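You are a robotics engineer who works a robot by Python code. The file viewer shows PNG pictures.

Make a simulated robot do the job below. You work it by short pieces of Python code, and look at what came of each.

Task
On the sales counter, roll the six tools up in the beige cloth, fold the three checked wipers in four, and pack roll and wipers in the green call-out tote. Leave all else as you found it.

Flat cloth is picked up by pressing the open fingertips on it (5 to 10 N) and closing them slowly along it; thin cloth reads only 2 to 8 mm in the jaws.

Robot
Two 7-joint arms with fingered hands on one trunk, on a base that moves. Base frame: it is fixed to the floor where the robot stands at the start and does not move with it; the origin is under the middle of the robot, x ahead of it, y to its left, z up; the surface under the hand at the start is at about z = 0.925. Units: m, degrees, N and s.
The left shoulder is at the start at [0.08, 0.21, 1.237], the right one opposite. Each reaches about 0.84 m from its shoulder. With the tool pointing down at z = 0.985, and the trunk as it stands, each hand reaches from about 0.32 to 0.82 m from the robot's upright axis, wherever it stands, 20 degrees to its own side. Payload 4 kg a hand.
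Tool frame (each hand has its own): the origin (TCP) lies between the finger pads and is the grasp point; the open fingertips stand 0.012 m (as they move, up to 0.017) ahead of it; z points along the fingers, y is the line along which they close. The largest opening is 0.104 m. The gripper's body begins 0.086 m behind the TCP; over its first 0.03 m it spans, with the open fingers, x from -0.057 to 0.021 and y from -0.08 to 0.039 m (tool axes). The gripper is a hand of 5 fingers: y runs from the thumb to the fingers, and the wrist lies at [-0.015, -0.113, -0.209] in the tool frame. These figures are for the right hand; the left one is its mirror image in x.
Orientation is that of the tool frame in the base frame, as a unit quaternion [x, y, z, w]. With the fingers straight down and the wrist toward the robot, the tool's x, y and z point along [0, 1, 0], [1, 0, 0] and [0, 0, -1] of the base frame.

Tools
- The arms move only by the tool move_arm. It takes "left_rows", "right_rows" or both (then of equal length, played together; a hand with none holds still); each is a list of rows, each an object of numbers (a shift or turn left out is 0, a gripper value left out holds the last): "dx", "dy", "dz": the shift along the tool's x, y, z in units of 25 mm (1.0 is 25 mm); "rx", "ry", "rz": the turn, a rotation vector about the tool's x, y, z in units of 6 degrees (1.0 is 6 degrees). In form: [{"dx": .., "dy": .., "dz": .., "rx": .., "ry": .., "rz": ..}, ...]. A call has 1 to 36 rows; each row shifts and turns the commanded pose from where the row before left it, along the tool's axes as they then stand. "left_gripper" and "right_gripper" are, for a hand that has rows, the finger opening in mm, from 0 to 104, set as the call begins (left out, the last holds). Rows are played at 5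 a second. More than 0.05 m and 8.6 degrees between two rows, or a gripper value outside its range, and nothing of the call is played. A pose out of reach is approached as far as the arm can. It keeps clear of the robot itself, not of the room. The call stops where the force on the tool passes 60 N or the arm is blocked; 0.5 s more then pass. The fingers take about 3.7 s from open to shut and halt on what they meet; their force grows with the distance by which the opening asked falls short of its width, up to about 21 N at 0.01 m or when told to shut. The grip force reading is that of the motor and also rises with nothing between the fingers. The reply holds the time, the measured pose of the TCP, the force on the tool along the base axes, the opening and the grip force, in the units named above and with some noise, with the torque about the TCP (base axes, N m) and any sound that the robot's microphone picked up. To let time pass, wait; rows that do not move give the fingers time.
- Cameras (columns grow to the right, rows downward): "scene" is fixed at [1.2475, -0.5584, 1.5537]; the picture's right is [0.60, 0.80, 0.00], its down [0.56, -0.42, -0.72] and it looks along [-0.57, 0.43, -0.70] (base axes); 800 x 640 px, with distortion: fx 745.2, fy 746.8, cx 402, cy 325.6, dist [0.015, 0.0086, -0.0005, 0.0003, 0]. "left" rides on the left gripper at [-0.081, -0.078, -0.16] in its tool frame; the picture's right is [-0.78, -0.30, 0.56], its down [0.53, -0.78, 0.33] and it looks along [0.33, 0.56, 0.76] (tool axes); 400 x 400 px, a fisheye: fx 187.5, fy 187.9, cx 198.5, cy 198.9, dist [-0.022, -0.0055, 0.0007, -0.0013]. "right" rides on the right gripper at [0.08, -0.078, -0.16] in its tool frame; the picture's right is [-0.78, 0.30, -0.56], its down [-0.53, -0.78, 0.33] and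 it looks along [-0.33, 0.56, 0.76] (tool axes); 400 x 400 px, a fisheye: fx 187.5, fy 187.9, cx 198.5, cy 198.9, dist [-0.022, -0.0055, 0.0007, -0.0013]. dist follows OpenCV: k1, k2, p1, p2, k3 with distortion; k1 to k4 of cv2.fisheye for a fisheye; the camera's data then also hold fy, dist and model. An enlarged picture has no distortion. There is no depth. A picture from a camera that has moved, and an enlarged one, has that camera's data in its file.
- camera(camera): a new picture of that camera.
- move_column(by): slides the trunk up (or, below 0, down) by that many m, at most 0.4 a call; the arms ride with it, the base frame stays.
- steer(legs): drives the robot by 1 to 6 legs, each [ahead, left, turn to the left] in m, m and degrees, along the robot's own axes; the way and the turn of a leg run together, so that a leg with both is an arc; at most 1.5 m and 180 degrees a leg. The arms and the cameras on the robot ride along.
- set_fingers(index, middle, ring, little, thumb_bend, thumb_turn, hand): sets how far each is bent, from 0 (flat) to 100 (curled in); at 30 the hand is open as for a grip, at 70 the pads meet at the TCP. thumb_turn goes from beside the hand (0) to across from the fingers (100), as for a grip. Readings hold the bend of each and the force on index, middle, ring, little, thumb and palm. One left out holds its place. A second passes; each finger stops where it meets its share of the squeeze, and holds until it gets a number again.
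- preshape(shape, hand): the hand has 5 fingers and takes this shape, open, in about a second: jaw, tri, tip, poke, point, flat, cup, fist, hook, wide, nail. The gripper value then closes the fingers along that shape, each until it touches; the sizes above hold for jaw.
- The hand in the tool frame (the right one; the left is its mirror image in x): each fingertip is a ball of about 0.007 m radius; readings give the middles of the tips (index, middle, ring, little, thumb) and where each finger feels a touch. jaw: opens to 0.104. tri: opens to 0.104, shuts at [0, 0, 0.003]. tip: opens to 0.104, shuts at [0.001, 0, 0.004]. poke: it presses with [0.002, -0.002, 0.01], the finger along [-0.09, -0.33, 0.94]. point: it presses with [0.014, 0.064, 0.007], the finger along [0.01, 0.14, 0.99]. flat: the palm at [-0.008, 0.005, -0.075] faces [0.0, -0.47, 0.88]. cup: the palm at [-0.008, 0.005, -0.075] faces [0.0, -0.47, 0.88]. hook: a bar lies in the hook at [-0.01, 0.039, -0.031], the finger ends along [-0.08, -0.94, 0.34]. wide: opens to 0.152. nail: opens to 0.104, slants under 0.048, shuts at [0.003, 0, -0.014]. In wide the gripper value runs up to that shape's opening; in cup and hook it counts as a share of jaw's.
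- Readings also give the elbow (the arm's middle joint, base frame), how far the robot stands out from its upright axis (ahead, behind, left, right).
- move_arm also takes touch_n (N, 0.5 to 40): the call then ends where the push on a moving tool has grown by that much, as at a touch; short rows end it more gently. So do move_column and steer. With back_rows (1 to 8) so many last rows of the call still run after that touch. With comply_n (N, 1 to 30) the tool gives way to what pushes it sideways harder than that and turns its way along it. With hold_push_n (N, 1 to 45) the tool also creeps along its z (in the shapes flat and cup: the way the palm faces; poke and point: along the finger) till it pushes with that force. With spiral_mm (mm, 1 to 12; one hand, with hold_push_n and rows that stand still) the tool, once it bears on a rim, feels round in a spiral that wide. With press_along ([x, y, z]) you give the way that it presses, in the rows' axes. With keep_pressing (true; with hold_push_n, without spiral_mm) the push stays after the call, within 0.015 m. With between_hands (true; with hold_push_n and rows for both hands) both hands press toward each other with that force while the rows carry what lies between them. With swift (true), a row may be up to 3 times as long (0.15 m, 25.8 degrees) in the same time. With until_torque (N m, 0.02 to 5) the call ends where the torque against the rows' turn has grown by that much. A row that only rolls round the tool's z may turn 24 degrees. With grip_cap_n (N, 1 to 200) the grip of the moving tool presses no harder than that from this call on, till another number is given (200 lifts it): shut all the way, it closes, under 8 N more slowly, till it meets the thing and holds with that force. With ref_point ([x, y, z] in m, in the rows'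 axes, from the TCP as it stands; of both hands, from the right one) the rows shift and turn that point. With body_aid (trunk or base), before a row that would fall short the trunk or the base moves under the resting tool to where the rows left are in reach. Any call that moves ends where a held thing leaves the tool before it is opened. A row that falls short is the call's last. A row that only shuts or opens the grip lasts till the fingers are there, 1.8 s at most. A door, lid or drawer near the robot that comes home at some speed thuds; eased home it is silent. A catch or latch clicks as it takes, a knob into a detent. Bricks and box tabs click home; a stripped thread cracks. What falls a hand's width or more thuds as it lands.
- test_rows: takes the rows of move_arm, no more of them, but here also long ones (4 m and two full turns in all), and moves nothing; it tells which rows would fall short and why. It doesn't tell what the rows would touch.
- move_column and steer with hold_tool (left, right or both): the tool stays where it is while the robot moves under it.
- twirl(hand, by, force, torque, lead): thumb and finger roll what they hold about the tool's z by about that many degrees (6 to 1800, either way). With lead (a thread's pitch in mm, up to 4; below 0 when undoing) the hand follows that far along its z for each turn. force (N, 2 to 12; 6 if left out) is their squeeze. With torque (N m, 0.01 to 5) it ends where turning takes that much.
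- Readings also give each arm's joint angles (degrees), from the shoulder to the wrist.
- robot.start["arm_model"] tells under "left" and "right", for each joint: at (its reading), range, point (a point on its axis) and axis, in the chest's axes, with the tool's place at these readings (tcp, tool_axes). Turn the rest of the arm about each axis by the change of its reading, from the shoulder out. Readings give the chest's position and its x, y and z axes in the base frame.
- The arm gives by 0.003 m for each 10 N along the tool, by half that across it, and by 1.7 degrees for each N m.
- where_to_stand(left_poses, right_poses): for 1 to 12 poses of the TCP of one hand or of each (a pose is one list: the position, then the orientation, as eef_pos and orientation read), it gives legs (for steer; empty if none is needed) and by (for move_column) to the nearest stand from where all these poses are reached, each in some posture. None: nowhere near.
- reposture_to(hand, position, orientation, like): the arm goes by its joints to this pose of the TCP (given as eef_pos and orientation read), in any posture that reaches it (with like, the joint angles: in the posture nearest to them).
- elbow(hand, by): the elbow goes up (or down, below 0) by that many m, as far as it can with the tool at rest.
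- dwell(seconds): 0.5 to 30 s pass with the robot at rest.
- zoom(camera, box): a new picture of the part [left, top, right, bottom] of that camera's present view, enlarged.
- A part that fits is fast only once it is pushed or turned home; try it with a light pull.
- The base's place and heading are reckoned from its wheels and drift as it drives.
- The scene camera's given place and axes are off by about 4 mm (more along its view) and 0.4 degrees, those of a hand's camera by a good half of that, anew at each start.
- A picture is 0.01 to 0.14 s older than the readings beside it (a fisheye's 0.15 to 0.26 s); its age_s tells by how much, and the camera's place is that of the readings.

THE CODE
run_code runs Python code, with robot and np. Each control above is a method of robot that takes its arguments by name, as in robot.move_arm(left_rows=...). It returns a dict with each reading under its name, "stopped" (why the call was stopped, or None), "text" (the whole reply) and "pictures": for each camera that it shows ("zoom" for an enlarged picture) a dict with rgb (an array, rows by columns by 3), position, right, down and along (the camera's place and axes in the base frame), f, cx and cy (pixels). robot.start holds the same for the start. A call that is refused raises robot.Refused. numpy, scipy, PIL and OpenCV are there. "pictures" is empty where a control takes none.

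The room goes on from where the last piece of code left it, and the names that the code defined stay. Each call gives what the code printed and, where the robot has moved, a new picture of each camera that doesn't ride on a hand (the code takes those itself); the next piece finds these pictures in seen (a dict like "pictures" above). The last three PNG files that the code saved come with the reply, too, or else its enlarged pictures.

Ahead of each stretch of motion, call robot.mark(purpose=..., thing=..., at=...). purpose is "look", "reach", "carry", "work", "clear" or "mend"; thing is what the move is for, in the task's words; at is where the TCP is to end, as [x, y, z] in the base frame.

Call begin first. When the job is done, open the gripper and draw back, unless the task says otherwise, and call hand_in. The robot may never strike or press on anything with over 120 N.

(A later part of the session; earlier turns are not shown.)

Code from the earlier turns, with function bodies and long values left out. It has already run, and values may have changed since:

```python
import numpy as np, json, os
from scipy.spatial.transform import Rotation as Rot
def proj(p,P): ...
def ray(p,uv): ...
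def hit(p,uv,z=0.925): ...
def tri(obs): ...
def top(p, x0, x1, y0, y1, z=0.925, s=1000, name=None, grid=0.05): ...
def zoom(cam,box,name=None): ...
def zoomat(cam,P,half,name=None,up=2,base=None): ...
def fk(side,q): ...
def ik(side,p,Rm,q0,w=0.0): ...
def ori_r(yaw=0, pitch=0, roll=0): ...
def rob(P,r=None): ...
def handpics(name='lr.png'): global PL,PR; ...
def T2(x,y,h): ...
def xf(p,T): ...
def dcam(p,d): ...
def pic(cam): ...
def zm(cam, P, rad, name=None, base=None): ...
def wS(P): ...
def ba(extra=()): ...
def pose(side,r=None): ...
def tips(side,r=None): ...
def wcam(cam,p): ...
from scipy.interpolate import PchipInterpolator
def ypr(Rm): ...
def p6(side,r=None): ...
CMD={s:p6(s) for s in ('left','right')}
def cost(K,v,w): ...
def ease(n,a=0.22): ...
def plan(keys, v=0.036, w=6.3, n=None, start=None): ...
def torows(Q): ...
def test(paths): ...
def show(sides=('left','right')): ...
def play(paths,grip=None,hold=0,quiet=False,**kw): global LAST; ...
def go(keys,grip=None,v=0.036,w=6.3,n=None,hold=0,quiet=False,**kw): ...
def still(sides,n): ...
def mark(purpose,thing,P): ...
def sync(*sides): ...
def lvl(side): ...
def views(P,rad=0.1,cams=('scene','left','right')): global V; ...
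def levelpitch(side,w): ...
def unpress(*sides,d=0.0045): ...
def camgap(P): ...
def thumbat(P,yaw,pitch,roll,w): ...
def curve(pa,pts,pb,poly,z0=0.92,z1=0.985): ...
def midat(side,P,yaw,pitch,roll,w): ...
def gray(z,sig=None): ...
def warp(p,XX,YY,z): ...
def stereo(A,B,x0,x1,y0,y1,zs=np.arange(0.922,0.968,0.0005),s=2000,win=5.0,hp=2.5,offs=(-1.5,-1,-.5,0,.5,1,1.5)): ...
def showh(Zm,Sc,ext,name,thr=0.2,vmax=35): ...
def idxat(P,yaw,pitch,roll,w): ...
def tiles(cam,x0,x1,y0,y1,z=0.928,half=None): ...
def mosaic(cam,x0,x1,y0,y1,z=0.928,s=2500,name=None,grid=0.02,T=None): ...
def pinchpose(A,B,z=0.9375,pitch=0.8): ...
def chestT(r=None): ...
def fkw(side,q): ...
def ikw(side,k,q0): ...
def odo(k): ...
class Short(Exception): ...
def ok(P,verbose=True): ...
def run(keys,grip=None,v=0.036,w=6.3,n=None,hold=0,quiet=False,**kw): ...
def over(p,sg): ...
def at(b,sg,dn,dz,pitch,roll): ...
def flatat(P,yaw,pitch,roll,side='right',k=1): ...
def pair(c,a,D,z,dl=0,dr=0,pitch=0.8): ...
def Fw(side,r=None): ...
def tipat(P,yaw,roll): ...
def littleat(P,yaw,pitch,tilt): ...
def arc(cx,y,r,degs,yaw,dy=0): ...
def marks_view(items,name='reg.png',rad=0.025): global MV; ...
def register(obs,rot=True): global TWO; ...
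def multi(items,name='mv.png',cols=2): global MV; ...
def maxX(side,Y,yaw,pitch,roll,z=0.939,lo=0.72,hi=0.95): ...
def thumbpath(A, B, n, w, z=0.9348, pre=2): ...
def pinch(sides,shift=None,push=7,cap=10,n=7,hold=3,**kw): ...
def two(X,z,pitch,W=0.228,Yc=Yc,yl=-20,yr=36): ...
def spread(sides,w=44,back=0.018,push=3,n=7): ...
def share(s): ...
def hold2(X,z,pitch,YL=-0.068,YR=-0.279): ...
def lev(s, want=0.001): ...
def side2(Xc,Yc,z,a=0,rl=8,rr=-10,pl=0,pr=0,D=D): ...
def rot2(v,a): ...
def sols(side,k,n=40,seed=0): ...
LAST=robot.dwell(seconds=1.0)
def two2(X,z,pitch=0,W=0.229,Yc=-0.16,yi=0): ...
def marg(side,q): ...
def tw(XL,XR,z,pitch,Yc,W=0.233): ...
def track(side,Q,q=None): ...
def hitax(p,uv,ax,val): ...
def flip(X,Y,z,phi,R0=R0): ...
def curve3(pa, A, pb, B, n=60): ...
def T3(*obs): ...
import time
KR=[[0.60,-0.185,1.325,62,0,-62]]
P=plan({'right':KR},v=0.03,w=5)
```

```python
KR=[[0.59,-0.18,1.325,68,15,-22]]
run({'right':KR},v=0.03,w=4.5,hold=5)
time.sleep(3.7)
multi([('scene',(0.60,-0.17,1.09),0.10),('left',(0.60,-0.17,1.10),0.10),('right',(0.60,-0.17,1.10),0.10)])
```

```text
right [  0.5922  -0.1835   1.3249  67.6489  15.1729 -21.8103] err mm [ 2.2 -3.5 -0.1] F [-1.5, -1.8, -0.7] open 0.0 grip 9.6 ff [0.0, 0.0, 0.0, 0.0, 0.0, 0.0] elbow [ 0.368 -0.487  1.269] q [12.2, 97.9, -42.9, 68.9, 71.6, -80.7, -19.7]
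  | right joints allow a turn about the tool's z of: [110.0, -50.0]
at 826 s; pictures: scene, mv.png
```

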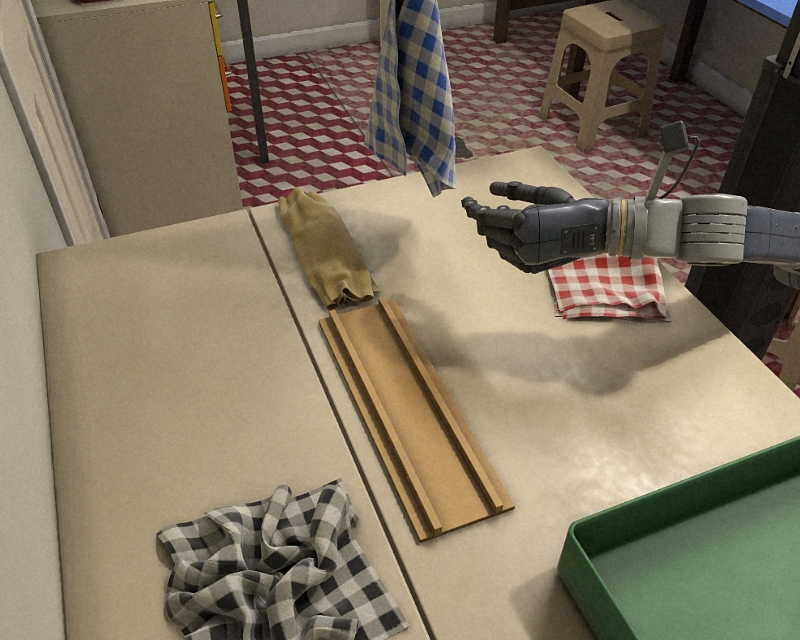

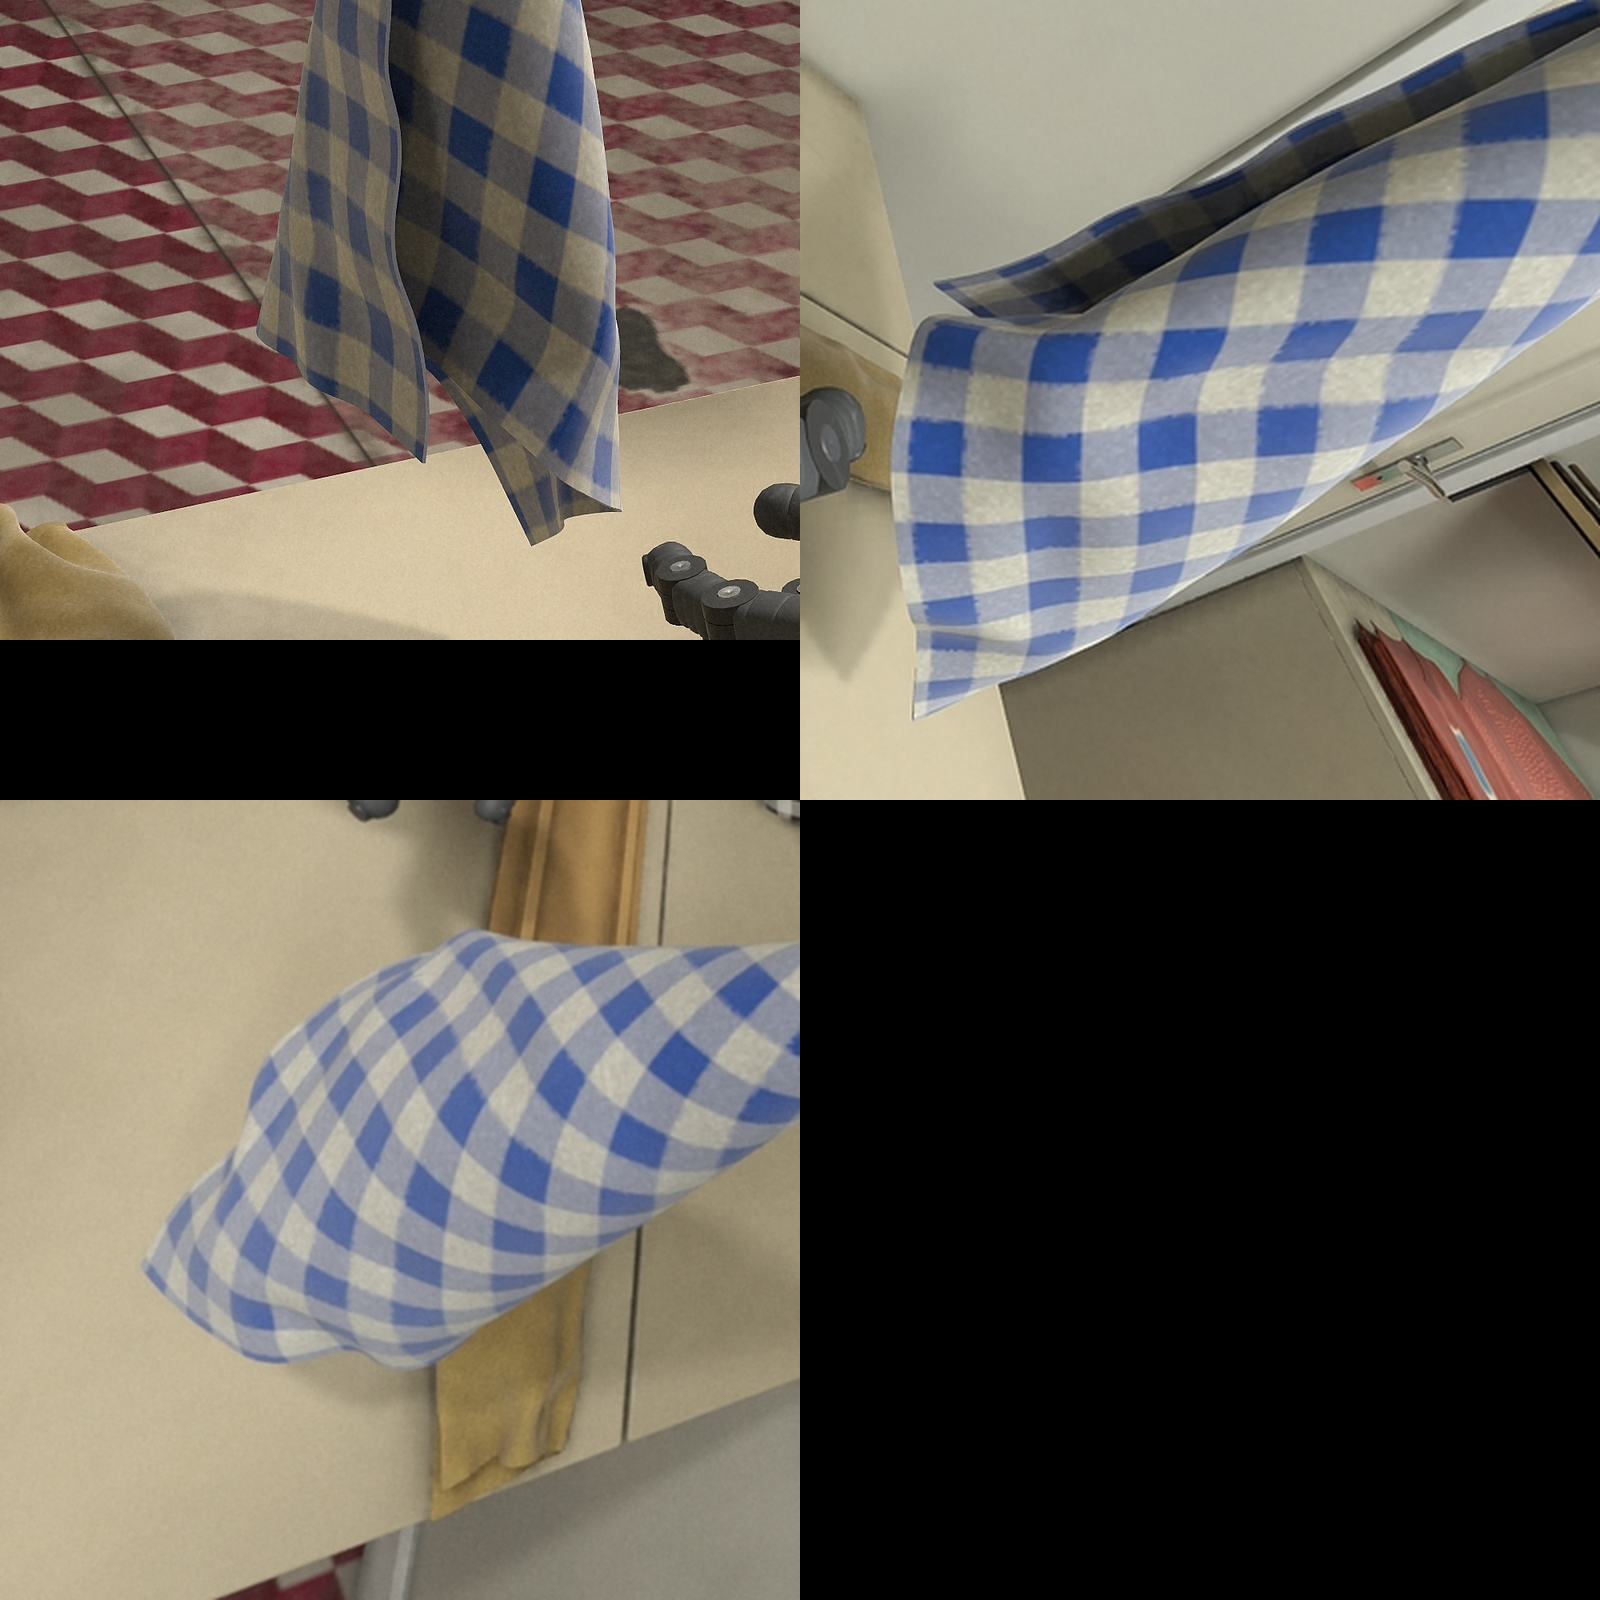

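```python
print('D',T3((425,463),(933,285)))
curve3(MV[0],[(425,380),(402,280),(398,200),(400,130)],MV[1],[(133,285),(220,258),(310,213),(380,192),(490,130),(640,50)])
print('bottom')
curve3(MV[0],[(390,432),(345,398),(303,375)],MV[1],[(133,285),(165,308),(220,318),(280,315)])
print('inner bottom edge')
curve3(MV[0],[(432,372),(470,410),(520,450),(570,485),(620,510)],MV[1],[(150,315),(118,330),(100,400),(92,470),(100,560),(115,630),(115,718)])
print('inner',T3((620,510),(915,718),(143,1267)))
```

```text
D (array([ 0.6121, -0.1184,  1.0726]), array([0.1, 0.1]))
(425, 380) [([0.61, -0.125, 1.096], [206.0, 262.0])]
(402, 280) [([0.613, -0.135, 1.123], [294.0, 221.0])]
(398, 200) [([0.612, -0.142, 1.145], [370.0, 195.0])]
(400, 130) [([0.611, -0.144, 1.165], [436.0, 160.0])]
bottom
(390, 432) [([0.615, -0.14, 1.071], [168.0, 309.0])]
(345, 398) [([0.622, -0.16, 1.073], [203.0, 315.0])]
(303, 375) [([0.63, -0.176, 1.073], [224.0, 318.0])]
inner bottom edge
(432, 372) [([0.603, -0.131, 1.081], [150.0, 315.0])]
(470, 410) [([0.597, -0.12, 1.08], [150.0, 315.0])]
(520, 450) [([0.587, -0.106, 1.079], [139.0, 320.0])]
(570, 485) [([0.572, -0.102, 1.065], [105.0, 380.0])]
(620, 510) [([0.529, -0.155, 1.014], [115.0, 649.0])]
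inner (array([ 0.5218, -0.2023,  0.9808]), array([14.8,  8.2, 13. ]))
at 826 s; pictures: none, as the robot has not moved
```

```python
G=np.array([0.619,-0.141,1.091,10,2,-84]); zt=ori_r(*G[3:])[:,2]
pre=G.copy(); pre[:3]-=0.05*zt
mark('reach','blue checked wiper',G)
run({'left':[[0.595,-0.06,1.092,13,1,-83],pre,G]},grip={'left':23},v=0.016,hold=1)
multi([('scene',(0.615,-0.14,1.09),0.06),('left',(0.615,-0.14,1.09),0.06)])
```

```text
left [  0.6182  -0.1403   1.0894  10.1257   1.8175 -83.4237] err mm [-0.8  0.7 -1.6] F [-0.8, 0.2, -1.5] open 0.0224 grip 0.0 ff [0.1, 0.0, 0.0, 0.1, 0.1, 0.1] elbow [0.195 0.11  0.983] q [35.9, 33.3, -44.5, 85.3, 80.1, -38.0, 32.4]
  | left joints allow a turn about the tool's z of: [100.0, -150.0]
at 829 s; pictures: scene, mv.png
```

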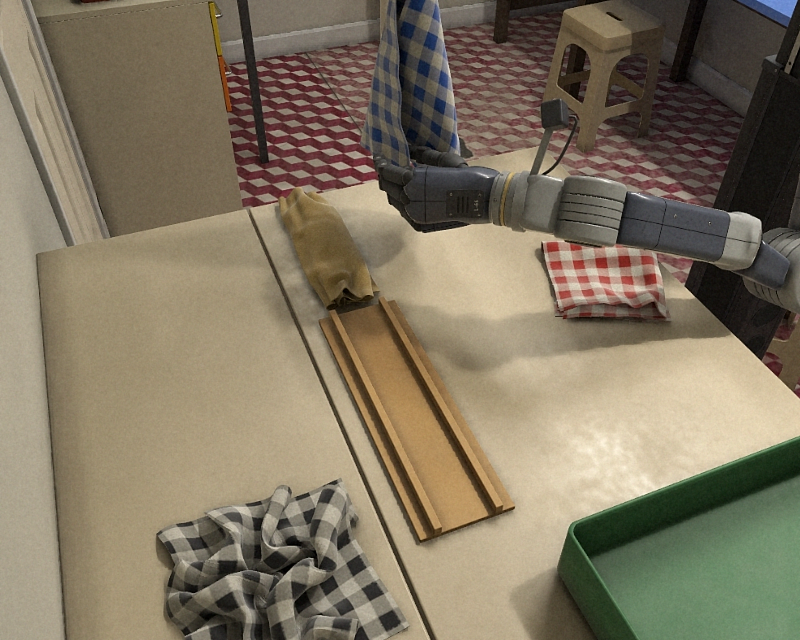

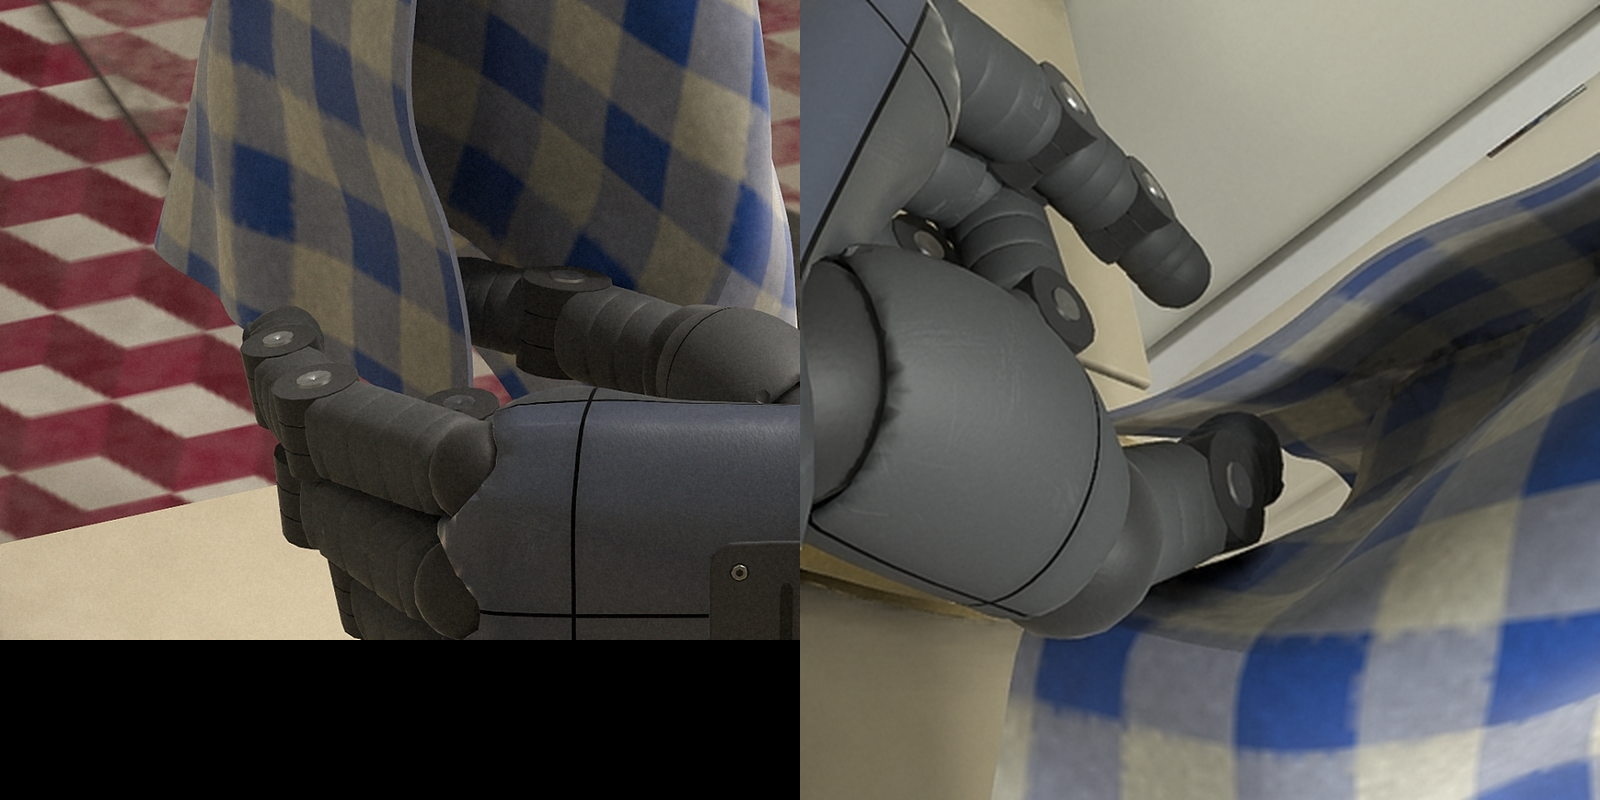

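```python
p,Rm=pose('left',LAST)
curve3(MV[0],[(470,385),(466,320),(452,245),(425,170),(412,100)],MV[1],[(270,425),(320,410),(400,375),(500,308),(600,238),(700,200),(800,152)])
curve3(MV[0],[(400,395),(360,372),(240,322)],MV[1],[(310,420),(380,432),(480,445),(530,460),(552,487)])
print(p,tips('left')[[0,4]])
```

```text
(470, 385) [([0.606, -0.127, 1.082], [315.0, 411.0])]
(466, 320) [([0.606, -0.13, 1.093], [381.0, 383.0])]
(452, 245) [([0.607, -0.134, 1.107], [456.0, 337.0])]
(425, 170) [([0.61, -0.139, 1.12], [532.0, 285.0])]
(412, 100) [([0.612, -0.142, 1.133], [602.0, 237.0])]
(400, 395) [([0.614, -0.143, 1.072], [335.0, 424.0])]
(360, 372) [([0.617, -0.155, 1.07], [374.0, 431.0])]
(240, 322) [([0.628, -0.191, 1.063], [454.0, 442.0])]
[ 0.6182 -0.1403  1.0894] [[ 0.6377 -0.1404  1.0888]
 [ 0.6004 -0.1464  1.0884]]
at 829 s; pictures: none, as the robot has not moved
```

```python
G2=np.array([0.617,-0.148,1.093,10,2,-84])
P={'left':np.array([CMD['left']+(G2-CMD['left'])*t for t in (0,0.6,1,1,1,1,1)])}
play(P,grip={'left':0},grip_cap_n=10)
multi([('scene',(0.615,-0.14,1.09),0.06),('left',(0.615,-0.14,1.09),0.06)])
print(np.linalg.norm(p6('left')[:3]-p6('right')[:3]))
# candidate holds for the right hand with z along the held edge
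def Rr(yaw,pitch,tw_): return ypr(Rot.from_euler('y',-tw_,degrees=True).as_matrix()@ori_r(yaw,pitch,0))
for k in ([0.62,-0.35,1.2],[0.44,-0.35,1.04],[0.59,-0.35,0.945]):
  for yaw,pitch,tw_ in ((75,70,0),(75,70,30),(75,70,55),(80,60,45),(60,75,30)):
    o=Rr(yaw,pitch,tw_); s=sols('right',np.r_[k,o],n=12); s=[x for x in s if x[1][5]<0 and x[1][4]>0]
    print(k,yaw,pitch,tw_,np.round(o),'x_tool',np.round(ori_r(*o)[:,0],2),[(round(m),np.round(q).tolist(),np.round(e,2).tolist()) for m,q,e in s[:1]])
```

```text
left [  0.6167  -0.1472   1.0914  10.1257   1.8175 -83.4237] err mm [-0.3  0.8 -1.6] F [0.4, 1.2, -0.4] open 0.0 grip 6.8 ff [0.0, 0.0, 0.0, 0.0, 0.0, 0.0] elbow [0.196 0.108 0.982] q [35.3, 33.2, -44.8, 86.0, 78.4, -37.3, 34.1]
  | left joints allow a turn about the tool's z of: [110.0, -150.0]
0.2376865372712557
[0.62, -0.35, 1.2] 75 70 0 [75. 70.  0.] x_tool [-0.97  0.26  0.  ] [(29, [23.0, 57.0, -8.0, 49.0, 114.0, -86.0, -74.0], [0.3, -0.51, 1.06])]
[0.62, -0.35, 1.2] 75 70 30 [140.  59. -70.] x_tool [-0.84  0.26 -0.48] [(12, [14.0, 61.0, 12.0, 38.0, 104.0, -103.0, -106.0], [0.33, -0.47, 1.08])]
[0.62, -0.35, 1.2] 75 70 55 [155.  38. -90.] x_tool [-0.55  0.26 -0.79] [(1, [14.0, 68.0, 15.0, 24.0, 101.0, -114.0, -136.0], [0.34, -0.47, 1.11])]
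[0.62, -0.35, 1.2] 80 60 45 [138.  42. -70.] x_tool [-0.7   0.17 -0.7 ] [(10, [16.0, 64.0, 8.0, 40.0, 100.0, -105.0, -117.0], [0.33, -0.48, 1.09])]
[0.62, -0.35, 1.2] 60 75 30 [149.  64. -92.] x_tool [-0.75  0.5  -0.43] [(24, [10.0, 49.0, 16.0, 52.0, 112.0, -91.0, -109.0], [0.29, -0.44, 1.03])]
[0.44, -0.35, 1.04] 75 70 0 [75. 70.  0.] x_tool [-0.97  0.26  0.  ] [(24, [61.0, 20.0, -43.0, 81.0, 121.0, -91.0, -83.0], [0.11, -0.49, 0.95])]
[0.44, -0.35, 1.04] 75 70 30 [140.  59. -70.] x_tool [-0.84  0.26 -0.48] [(16, [59.0, 25.0, -48.0, 73.0, 131.0, -99.0, -117.0], [0.12, -0.52, 0.96])]
[0.44, -0.35, 1.04] 75 70 55 [155.  38. -90.] x_tool [-0.55  0.26 -0.79] [(4, [47.0, 26.0, -34.0, 67.0, 127.0, -111.0, -140.0], [0.15, -0.5, 0.97])]
[0.44, -0.35, 1.04] 80 60 45 [138.  42. -70.] x_tool [-0.7   0.17 -0.7 ] [(16, [61.0, 28.0, -50.0, 79.0, 124.0, -99.0, -126.0], [0.13, -0.53, 0.97])]
[0.44, -0.35, 1.04] 60 75 30 [149.  64. -92.] x_tool [-0.75  0.5  -0.43] [(17, [52.0, 12.0, -32.0, 76.0, 130.0, -98.0, -122.0], [0.1, -0.45, 0.94])]
[0.59, -0.35, 0.945] 75 70 0 [75. 70.  0.] x_tool [-0.97  0.26  0.  ] [(6, [18.0, 53.0, 28.0, 8.0, 76.0, -105.0, -118.0], [0.3, -0.47, 1.05])]
[0.59, -0.35, 0.945] 75 70 30 [140.  59. -70.] x_tool [-0.84  0.26 -0.48] []
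[0.59, -0.35, 0.945] 75 70 55 [155.  38. -90.] x_tool [-0.55  0.26 -0.79] []
[0.59, -0.35, 0.945] 80 60 45 [138.  42. -70.] x_tool [-0.7   0.17 -0.7 ] []
[0.59, -0.35, 0.945] 60 75 30 [149.  64. -92.] x_tool [-0.75  0.5  -0.43] []
at 834 s; pictures: scene, mv.png
```

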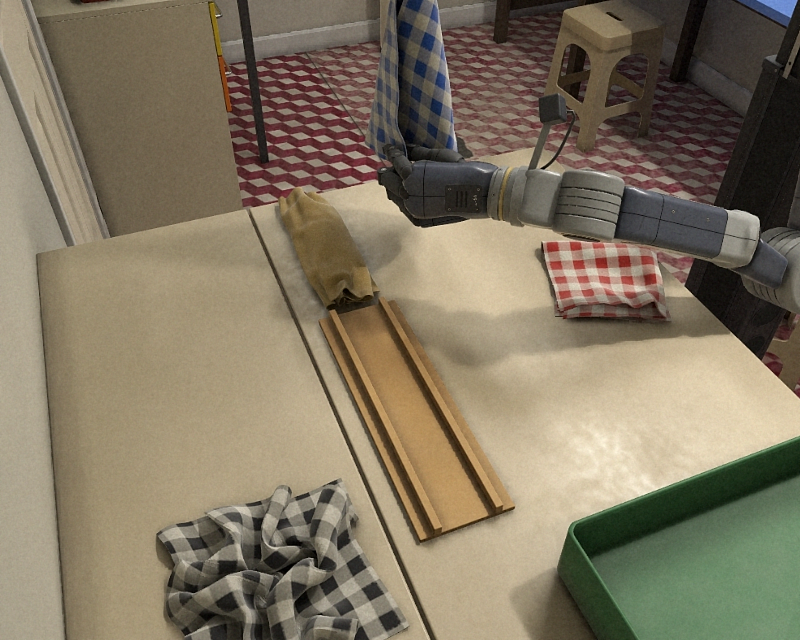

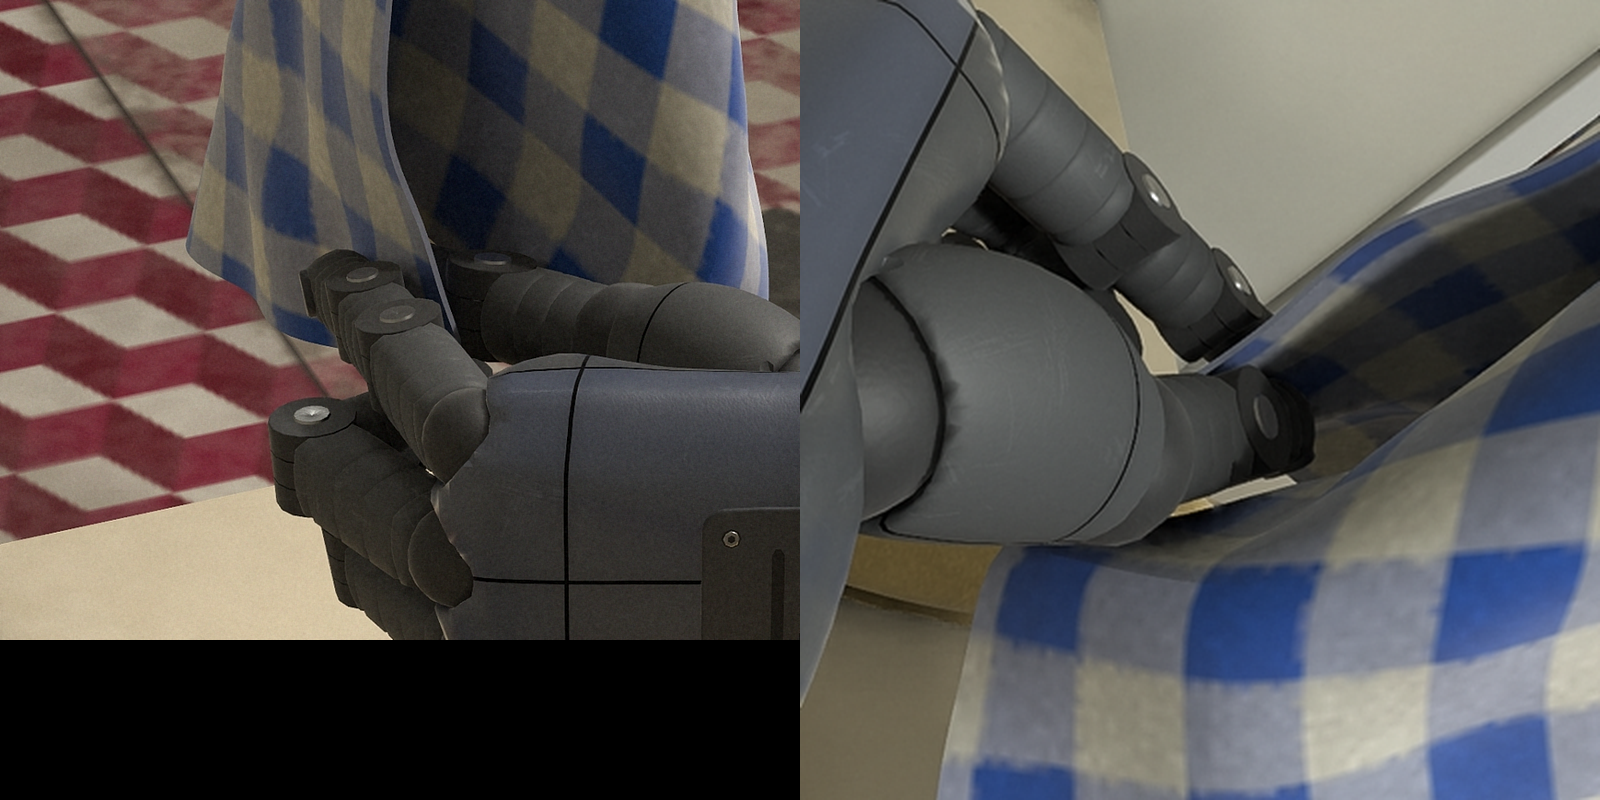

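```python
def planq(keys,v=0.036,w=6.3,n=None,start=None):
    K={s:np.array([(start or CMD)[s]]+[np.asarray(k,float) for k in ks]) for s,ks in keys.items()}
    cs={s:cost(k,v,w) for s,k in K.items()}
    if len({len(k) for k in K.values()})==1:
        c=np.r_[0,np.cumsum(np.max([np.diff(x) for x in cs.values()],0))]; cs={s:c for s in cs}
    tot=max(c[-1] for c in cs.values()); n=n or max(2,int(np.ceil(tot*1.22)))
    while True:
        out={}
        for s,k in K.items():
            Rs=Rot.from_matrix([ori_r(*x[3:]) for x in k]); ref=Rs.mean(); rv=(ref.inv()*Rs).as_rotvec()
            X=PchipInterpolator(cs[s]/cs[s][-1],np.c_[k[:,:3],rv])(ease(n))
            out[s]=np.array([np.r_[x[:3],ypr((ref*Rot.from_rotvec(x[3:])).as_matrix())] for x in X])
        if all(np.diff(cost(o,0.049,8.4)).max()<=1 for o in out.values()): return out
        n+=1
def runq(keys,grip=None,v=0.036,w=6.3,n=None,hold=0,quiet=False,**kw):
    P=planq(keys,v,w,n)
    if not ok(P): raise Short('not played')
    r=play(P,grip,hold,quiet,**kw)
    if r['stopped'] or 'out of reach' in r['text']:
        if quiet: show(list(P))
        raise Short('fell short')
    return r
def pairat(Xc,Yc,zc,a,W):
    e=np.array([0,np.cos(np.radians(a)),-np.sin(np.radians(a))])*W/2
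    return np.array([Xc,Yc,zc])+e,np.array([Xc,Yc,zc])-e
KL=[];KR=[]
for Xc,Yc,zc,a,Wd,oL,oR in [(0.615,-0.185,1.22,55,0.228,(7,3,-56),Rr(68,32,0)),(0.635,-0.21,1.235,25,0.228,(3,4,-26),Rr(66,52,10)),(0.66,-0.23,1.24,0,0.236,(0,6,0),Rr(64,66,25))]:
    l,r=pairat(Xc,Yc,zc,a,Wd); KL.append(np.r_[l,oL]); KR.append(np.r_[r,oR])
P=planq({'left':KL,'right':KR},v=0.028); print(ok(P),camgap(P).min(),np.round(np.linalg.norm(P['left'][:,:3]-P['right'][:,:3],axis=1),3))
track('right',P['right'][::4]); track('left',P['left'][::4]);
```

```text
True 0.327 [0.236 0.235 0.234 0.232 0.23  0.229 0.228 0.228 0.227 0.227 0.227 0.228 0.229 0.23  0.232 0.234 0.235 0.236]
[  0.59   -0.18    1.325  68.     15.    -22.   ] e 0.0 q [ 12.  98. -43.  69.  72. -81. -20.] elb [ 0.37 -0.48  1.27] wr [ 0.47 -0.31  1.49]
[ 0.604 -0.22   1.32  67.959 23.749 -5.545] e 0.0 q [ 15.  92. -33.  59.  84. -83. -28.] elb [ 0.37 -0.5   1.24] wr [ 0.53 -0.39  1.47]
[ 0.622 -0.276  1.305 69.753 40.24  -2.603] e 0.0 q [ 21.  80. -23.  60.  92. -79. -42.] elb [ 0.35 -0.52  1.17] wr [ 0.55 -0.49  1.39]
[  0.639  -0.321   1.277  83.357  58.216 -21.253] e 0.0 q [ 22.  65. -12.  63. 101. -74. -66.] elb [ 0.32 -0.51  1.09] wr [ 0.55 -0.54  1.29]
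[  0.658  -0.346   1.243 118.227  64.708 -58.781] e 0.0 q [ 18.  60.  -2.  49. 112. -81. -96.] elb [ 0.32 -0.49  1.07] wr [ 0.58 -0.57  1.19]
[  0.617  -0.148   1.093  10.      2.    -84.   ] e 0.0 q [ 35.  34. -44.  85.  80. -37.  33.] elb [0.2  0.11 0.98] wr [0.47 0.04 1.1 ]
[  0.615  -0.13    1.109   8.413   2.539 -68.809] e 0.0 q [ 37.  43. -46.  89.  66. -49.  46.] elb [0.23 0.14 1.01] wr [0.47 0.05 1.17]
[  0.619  -0.113   1.146   5.565   3.331 -45.007] e 0.0 q [ 35.  64. -49.  88.  59. -67.  53.] elb [0.29 0.17 1.1 ] wr [0.48 0.03 1.28]
[  0.639  -0.107   1.197   2.464   4.295 -21.194] e 0.01 q [ 25.  83. -49.  76.  55. -83.  47.] elb [0.34 0.15 1.19] wr [ 0.51 -0.02  1.38]
[ 0.658 -0.111  1.237  0.185  5.852 -1.519] e 0.0 q [ 15.  97. -56.  62.  50. -90.  38.] elb [0.37 0.1  1.26] wr [ 0.52 -0.09  1.43]
at 838 s; pictures: scene
```

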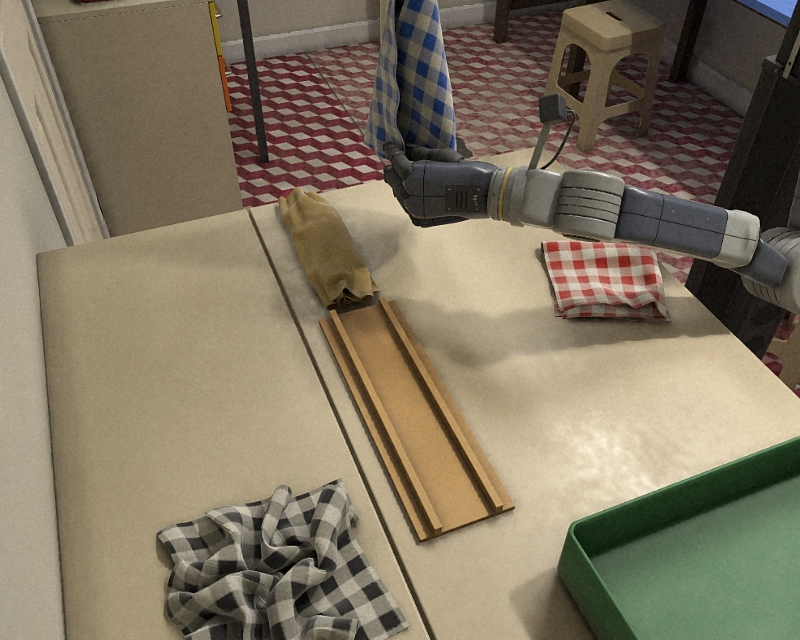

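```python
mark('work','blue checked wiper',KR[-1])
play(P,hold=3)
multi([('scene',(0.66,-0.23,1.10),0.18),('left',(0.66,-0.23,1.10),0.17),('right',(0.66,-0.23,1.12),0.17)])
```

```text
left [ 0.6604 -0.1133  1.239   0.1639  5.7131  0.5264] err mm [ 0.4 -1.3 -1. ] F [0.1, 0.3, 1.4] open 0.0 grip 10.4 ff [0.1, 0.0, 0.1, 0.1, 0.0, 0.0] elbow [0.361 0.104 1.286] q [15.3, 100.4, -61.1, 61.2, 54.8, -88.6, 39.4]
right [  0.6602  -0.3511   1.238  121.1043  65.0416 -62.1434] err mm [ 0.2 -3.1 -2. ] F [-2.2, -2.4, -0.1] open 0.0 grip 10.2 ff [0.1, 0.0, 0.0, 0.0, 0.0, 0.0] elbow [ 0.313 -0.491  1.071] q [18.6, 59.4, -2.7, 49.0, 113.7, -81.0, -97.8]
  | left joints allow a turn about the tool's z of: [80.0, -70.0]
  | right joints allow a turn about the tool's z of: [250.0, -70.0]
at 843 s; pictures: scene, mv.png
```

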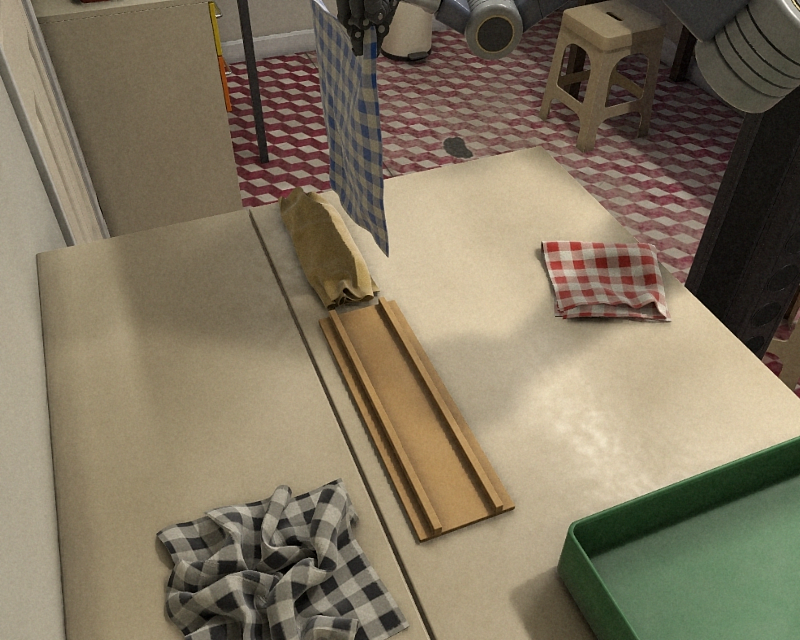

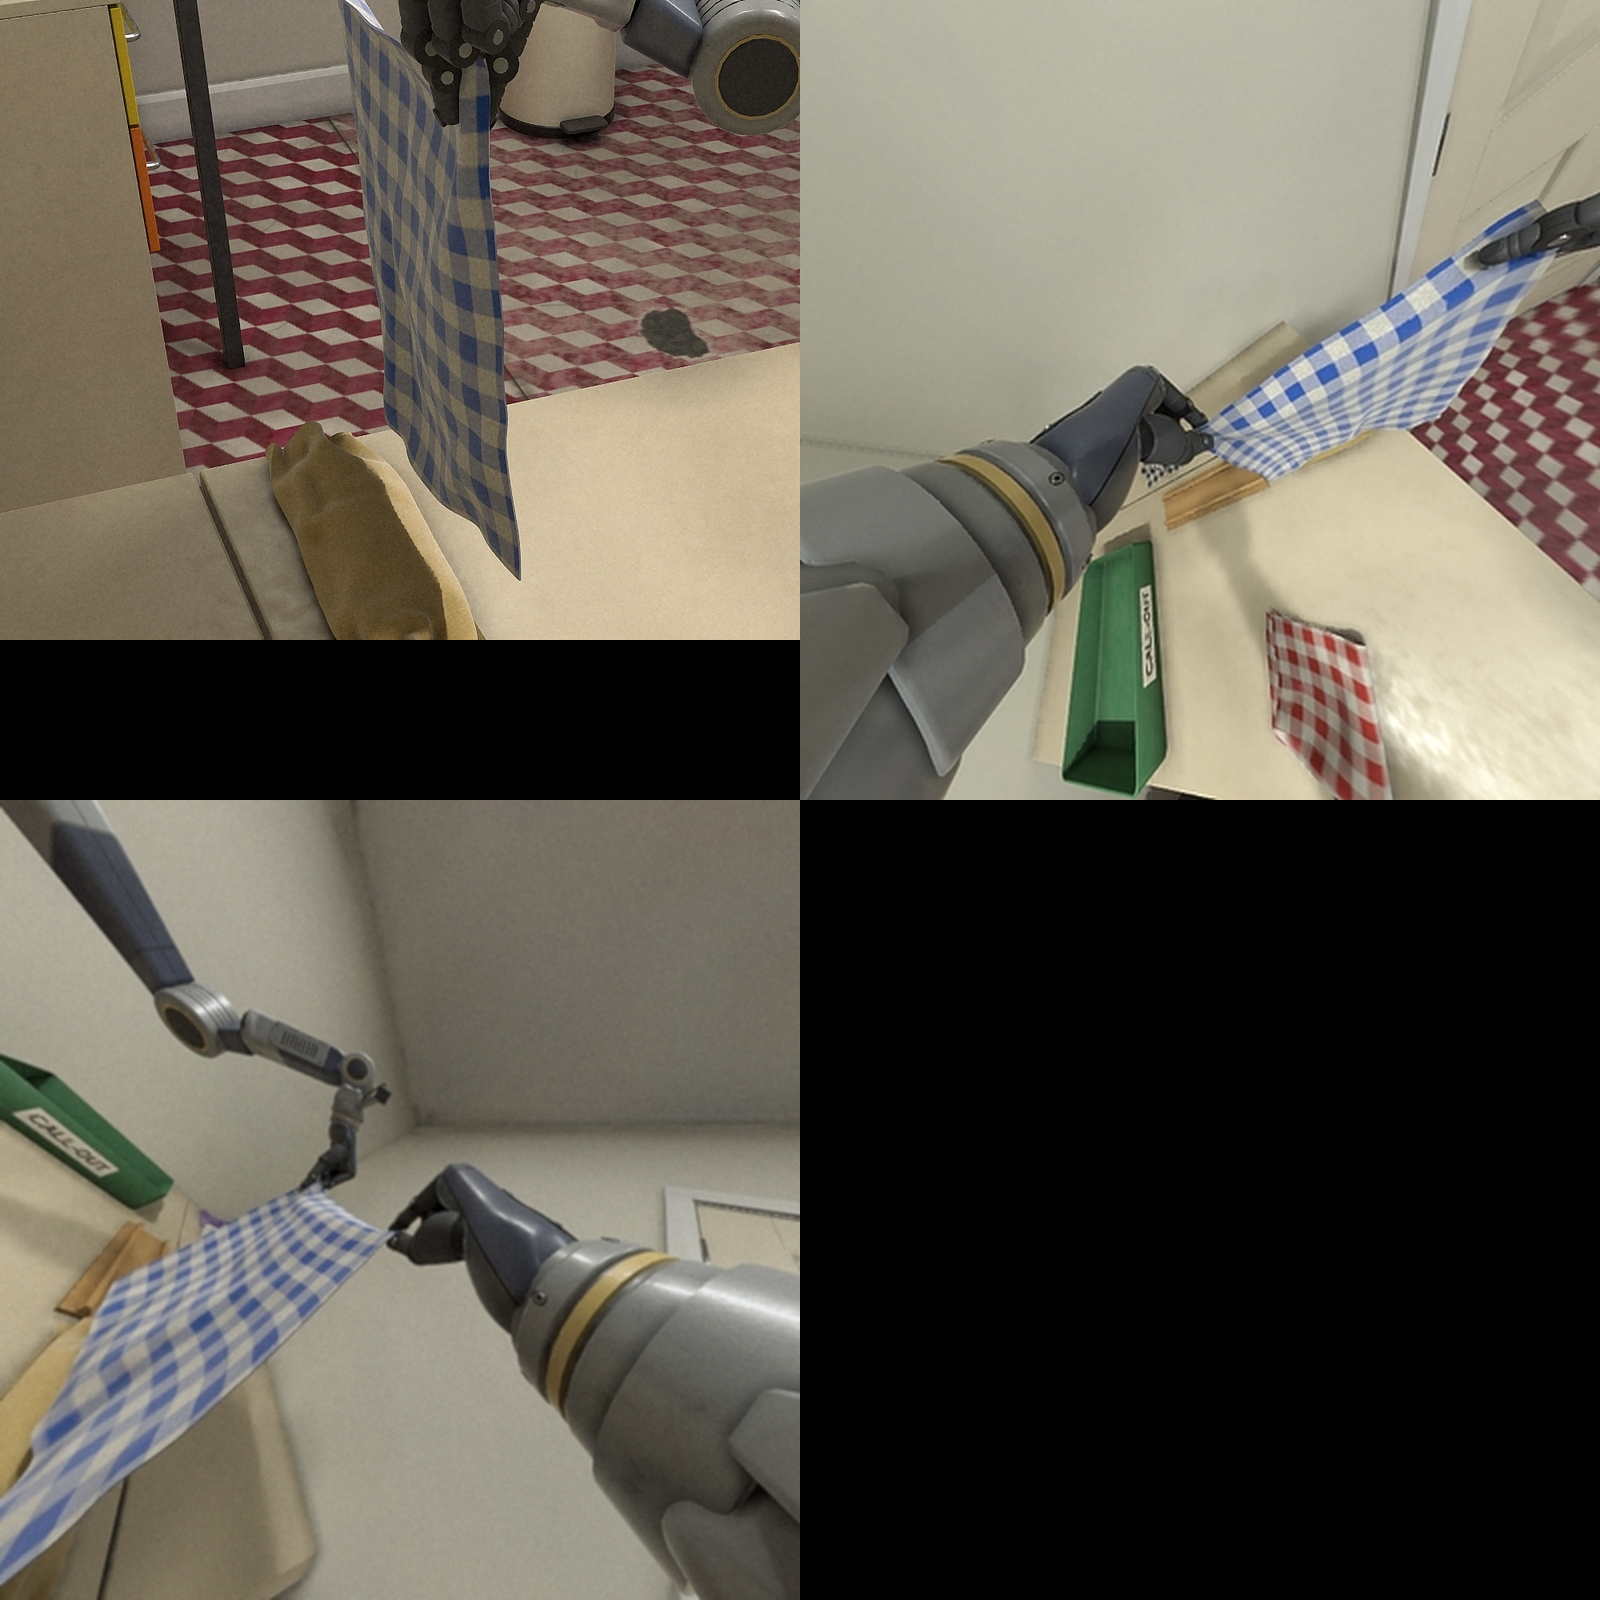

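```python
print('BL',T3((520,580),(1272,484),(121,1279)))
print('BR',T3((385,415),(1440,425)))
print('TR', [hitax(MV[1],(1540-800,201),0,x) for x in (0.67,0.68)])
multi([('left',(0.66,-0.35,1.23),0.05),('left',(0.64,-0.3,0.99),0.09),('scene',(0.66,-0.11,1.23),0.05),('right',(0.66,-0.11,1.23),0.05)])
```

```text
BL (array([ 0.6434, -0.0905,  0.9853]), array([2.1, 4. , 3.9]))
BR (array([ 0.6351, -0.3808,  0.9077]), array([1.6, 1.6]))
TR [array([ 0.67  , -0.3701,  1.2477]), array([ 0.68  , -0.3868,  1.2341])]
at 844 s; pictures: mv.png
```

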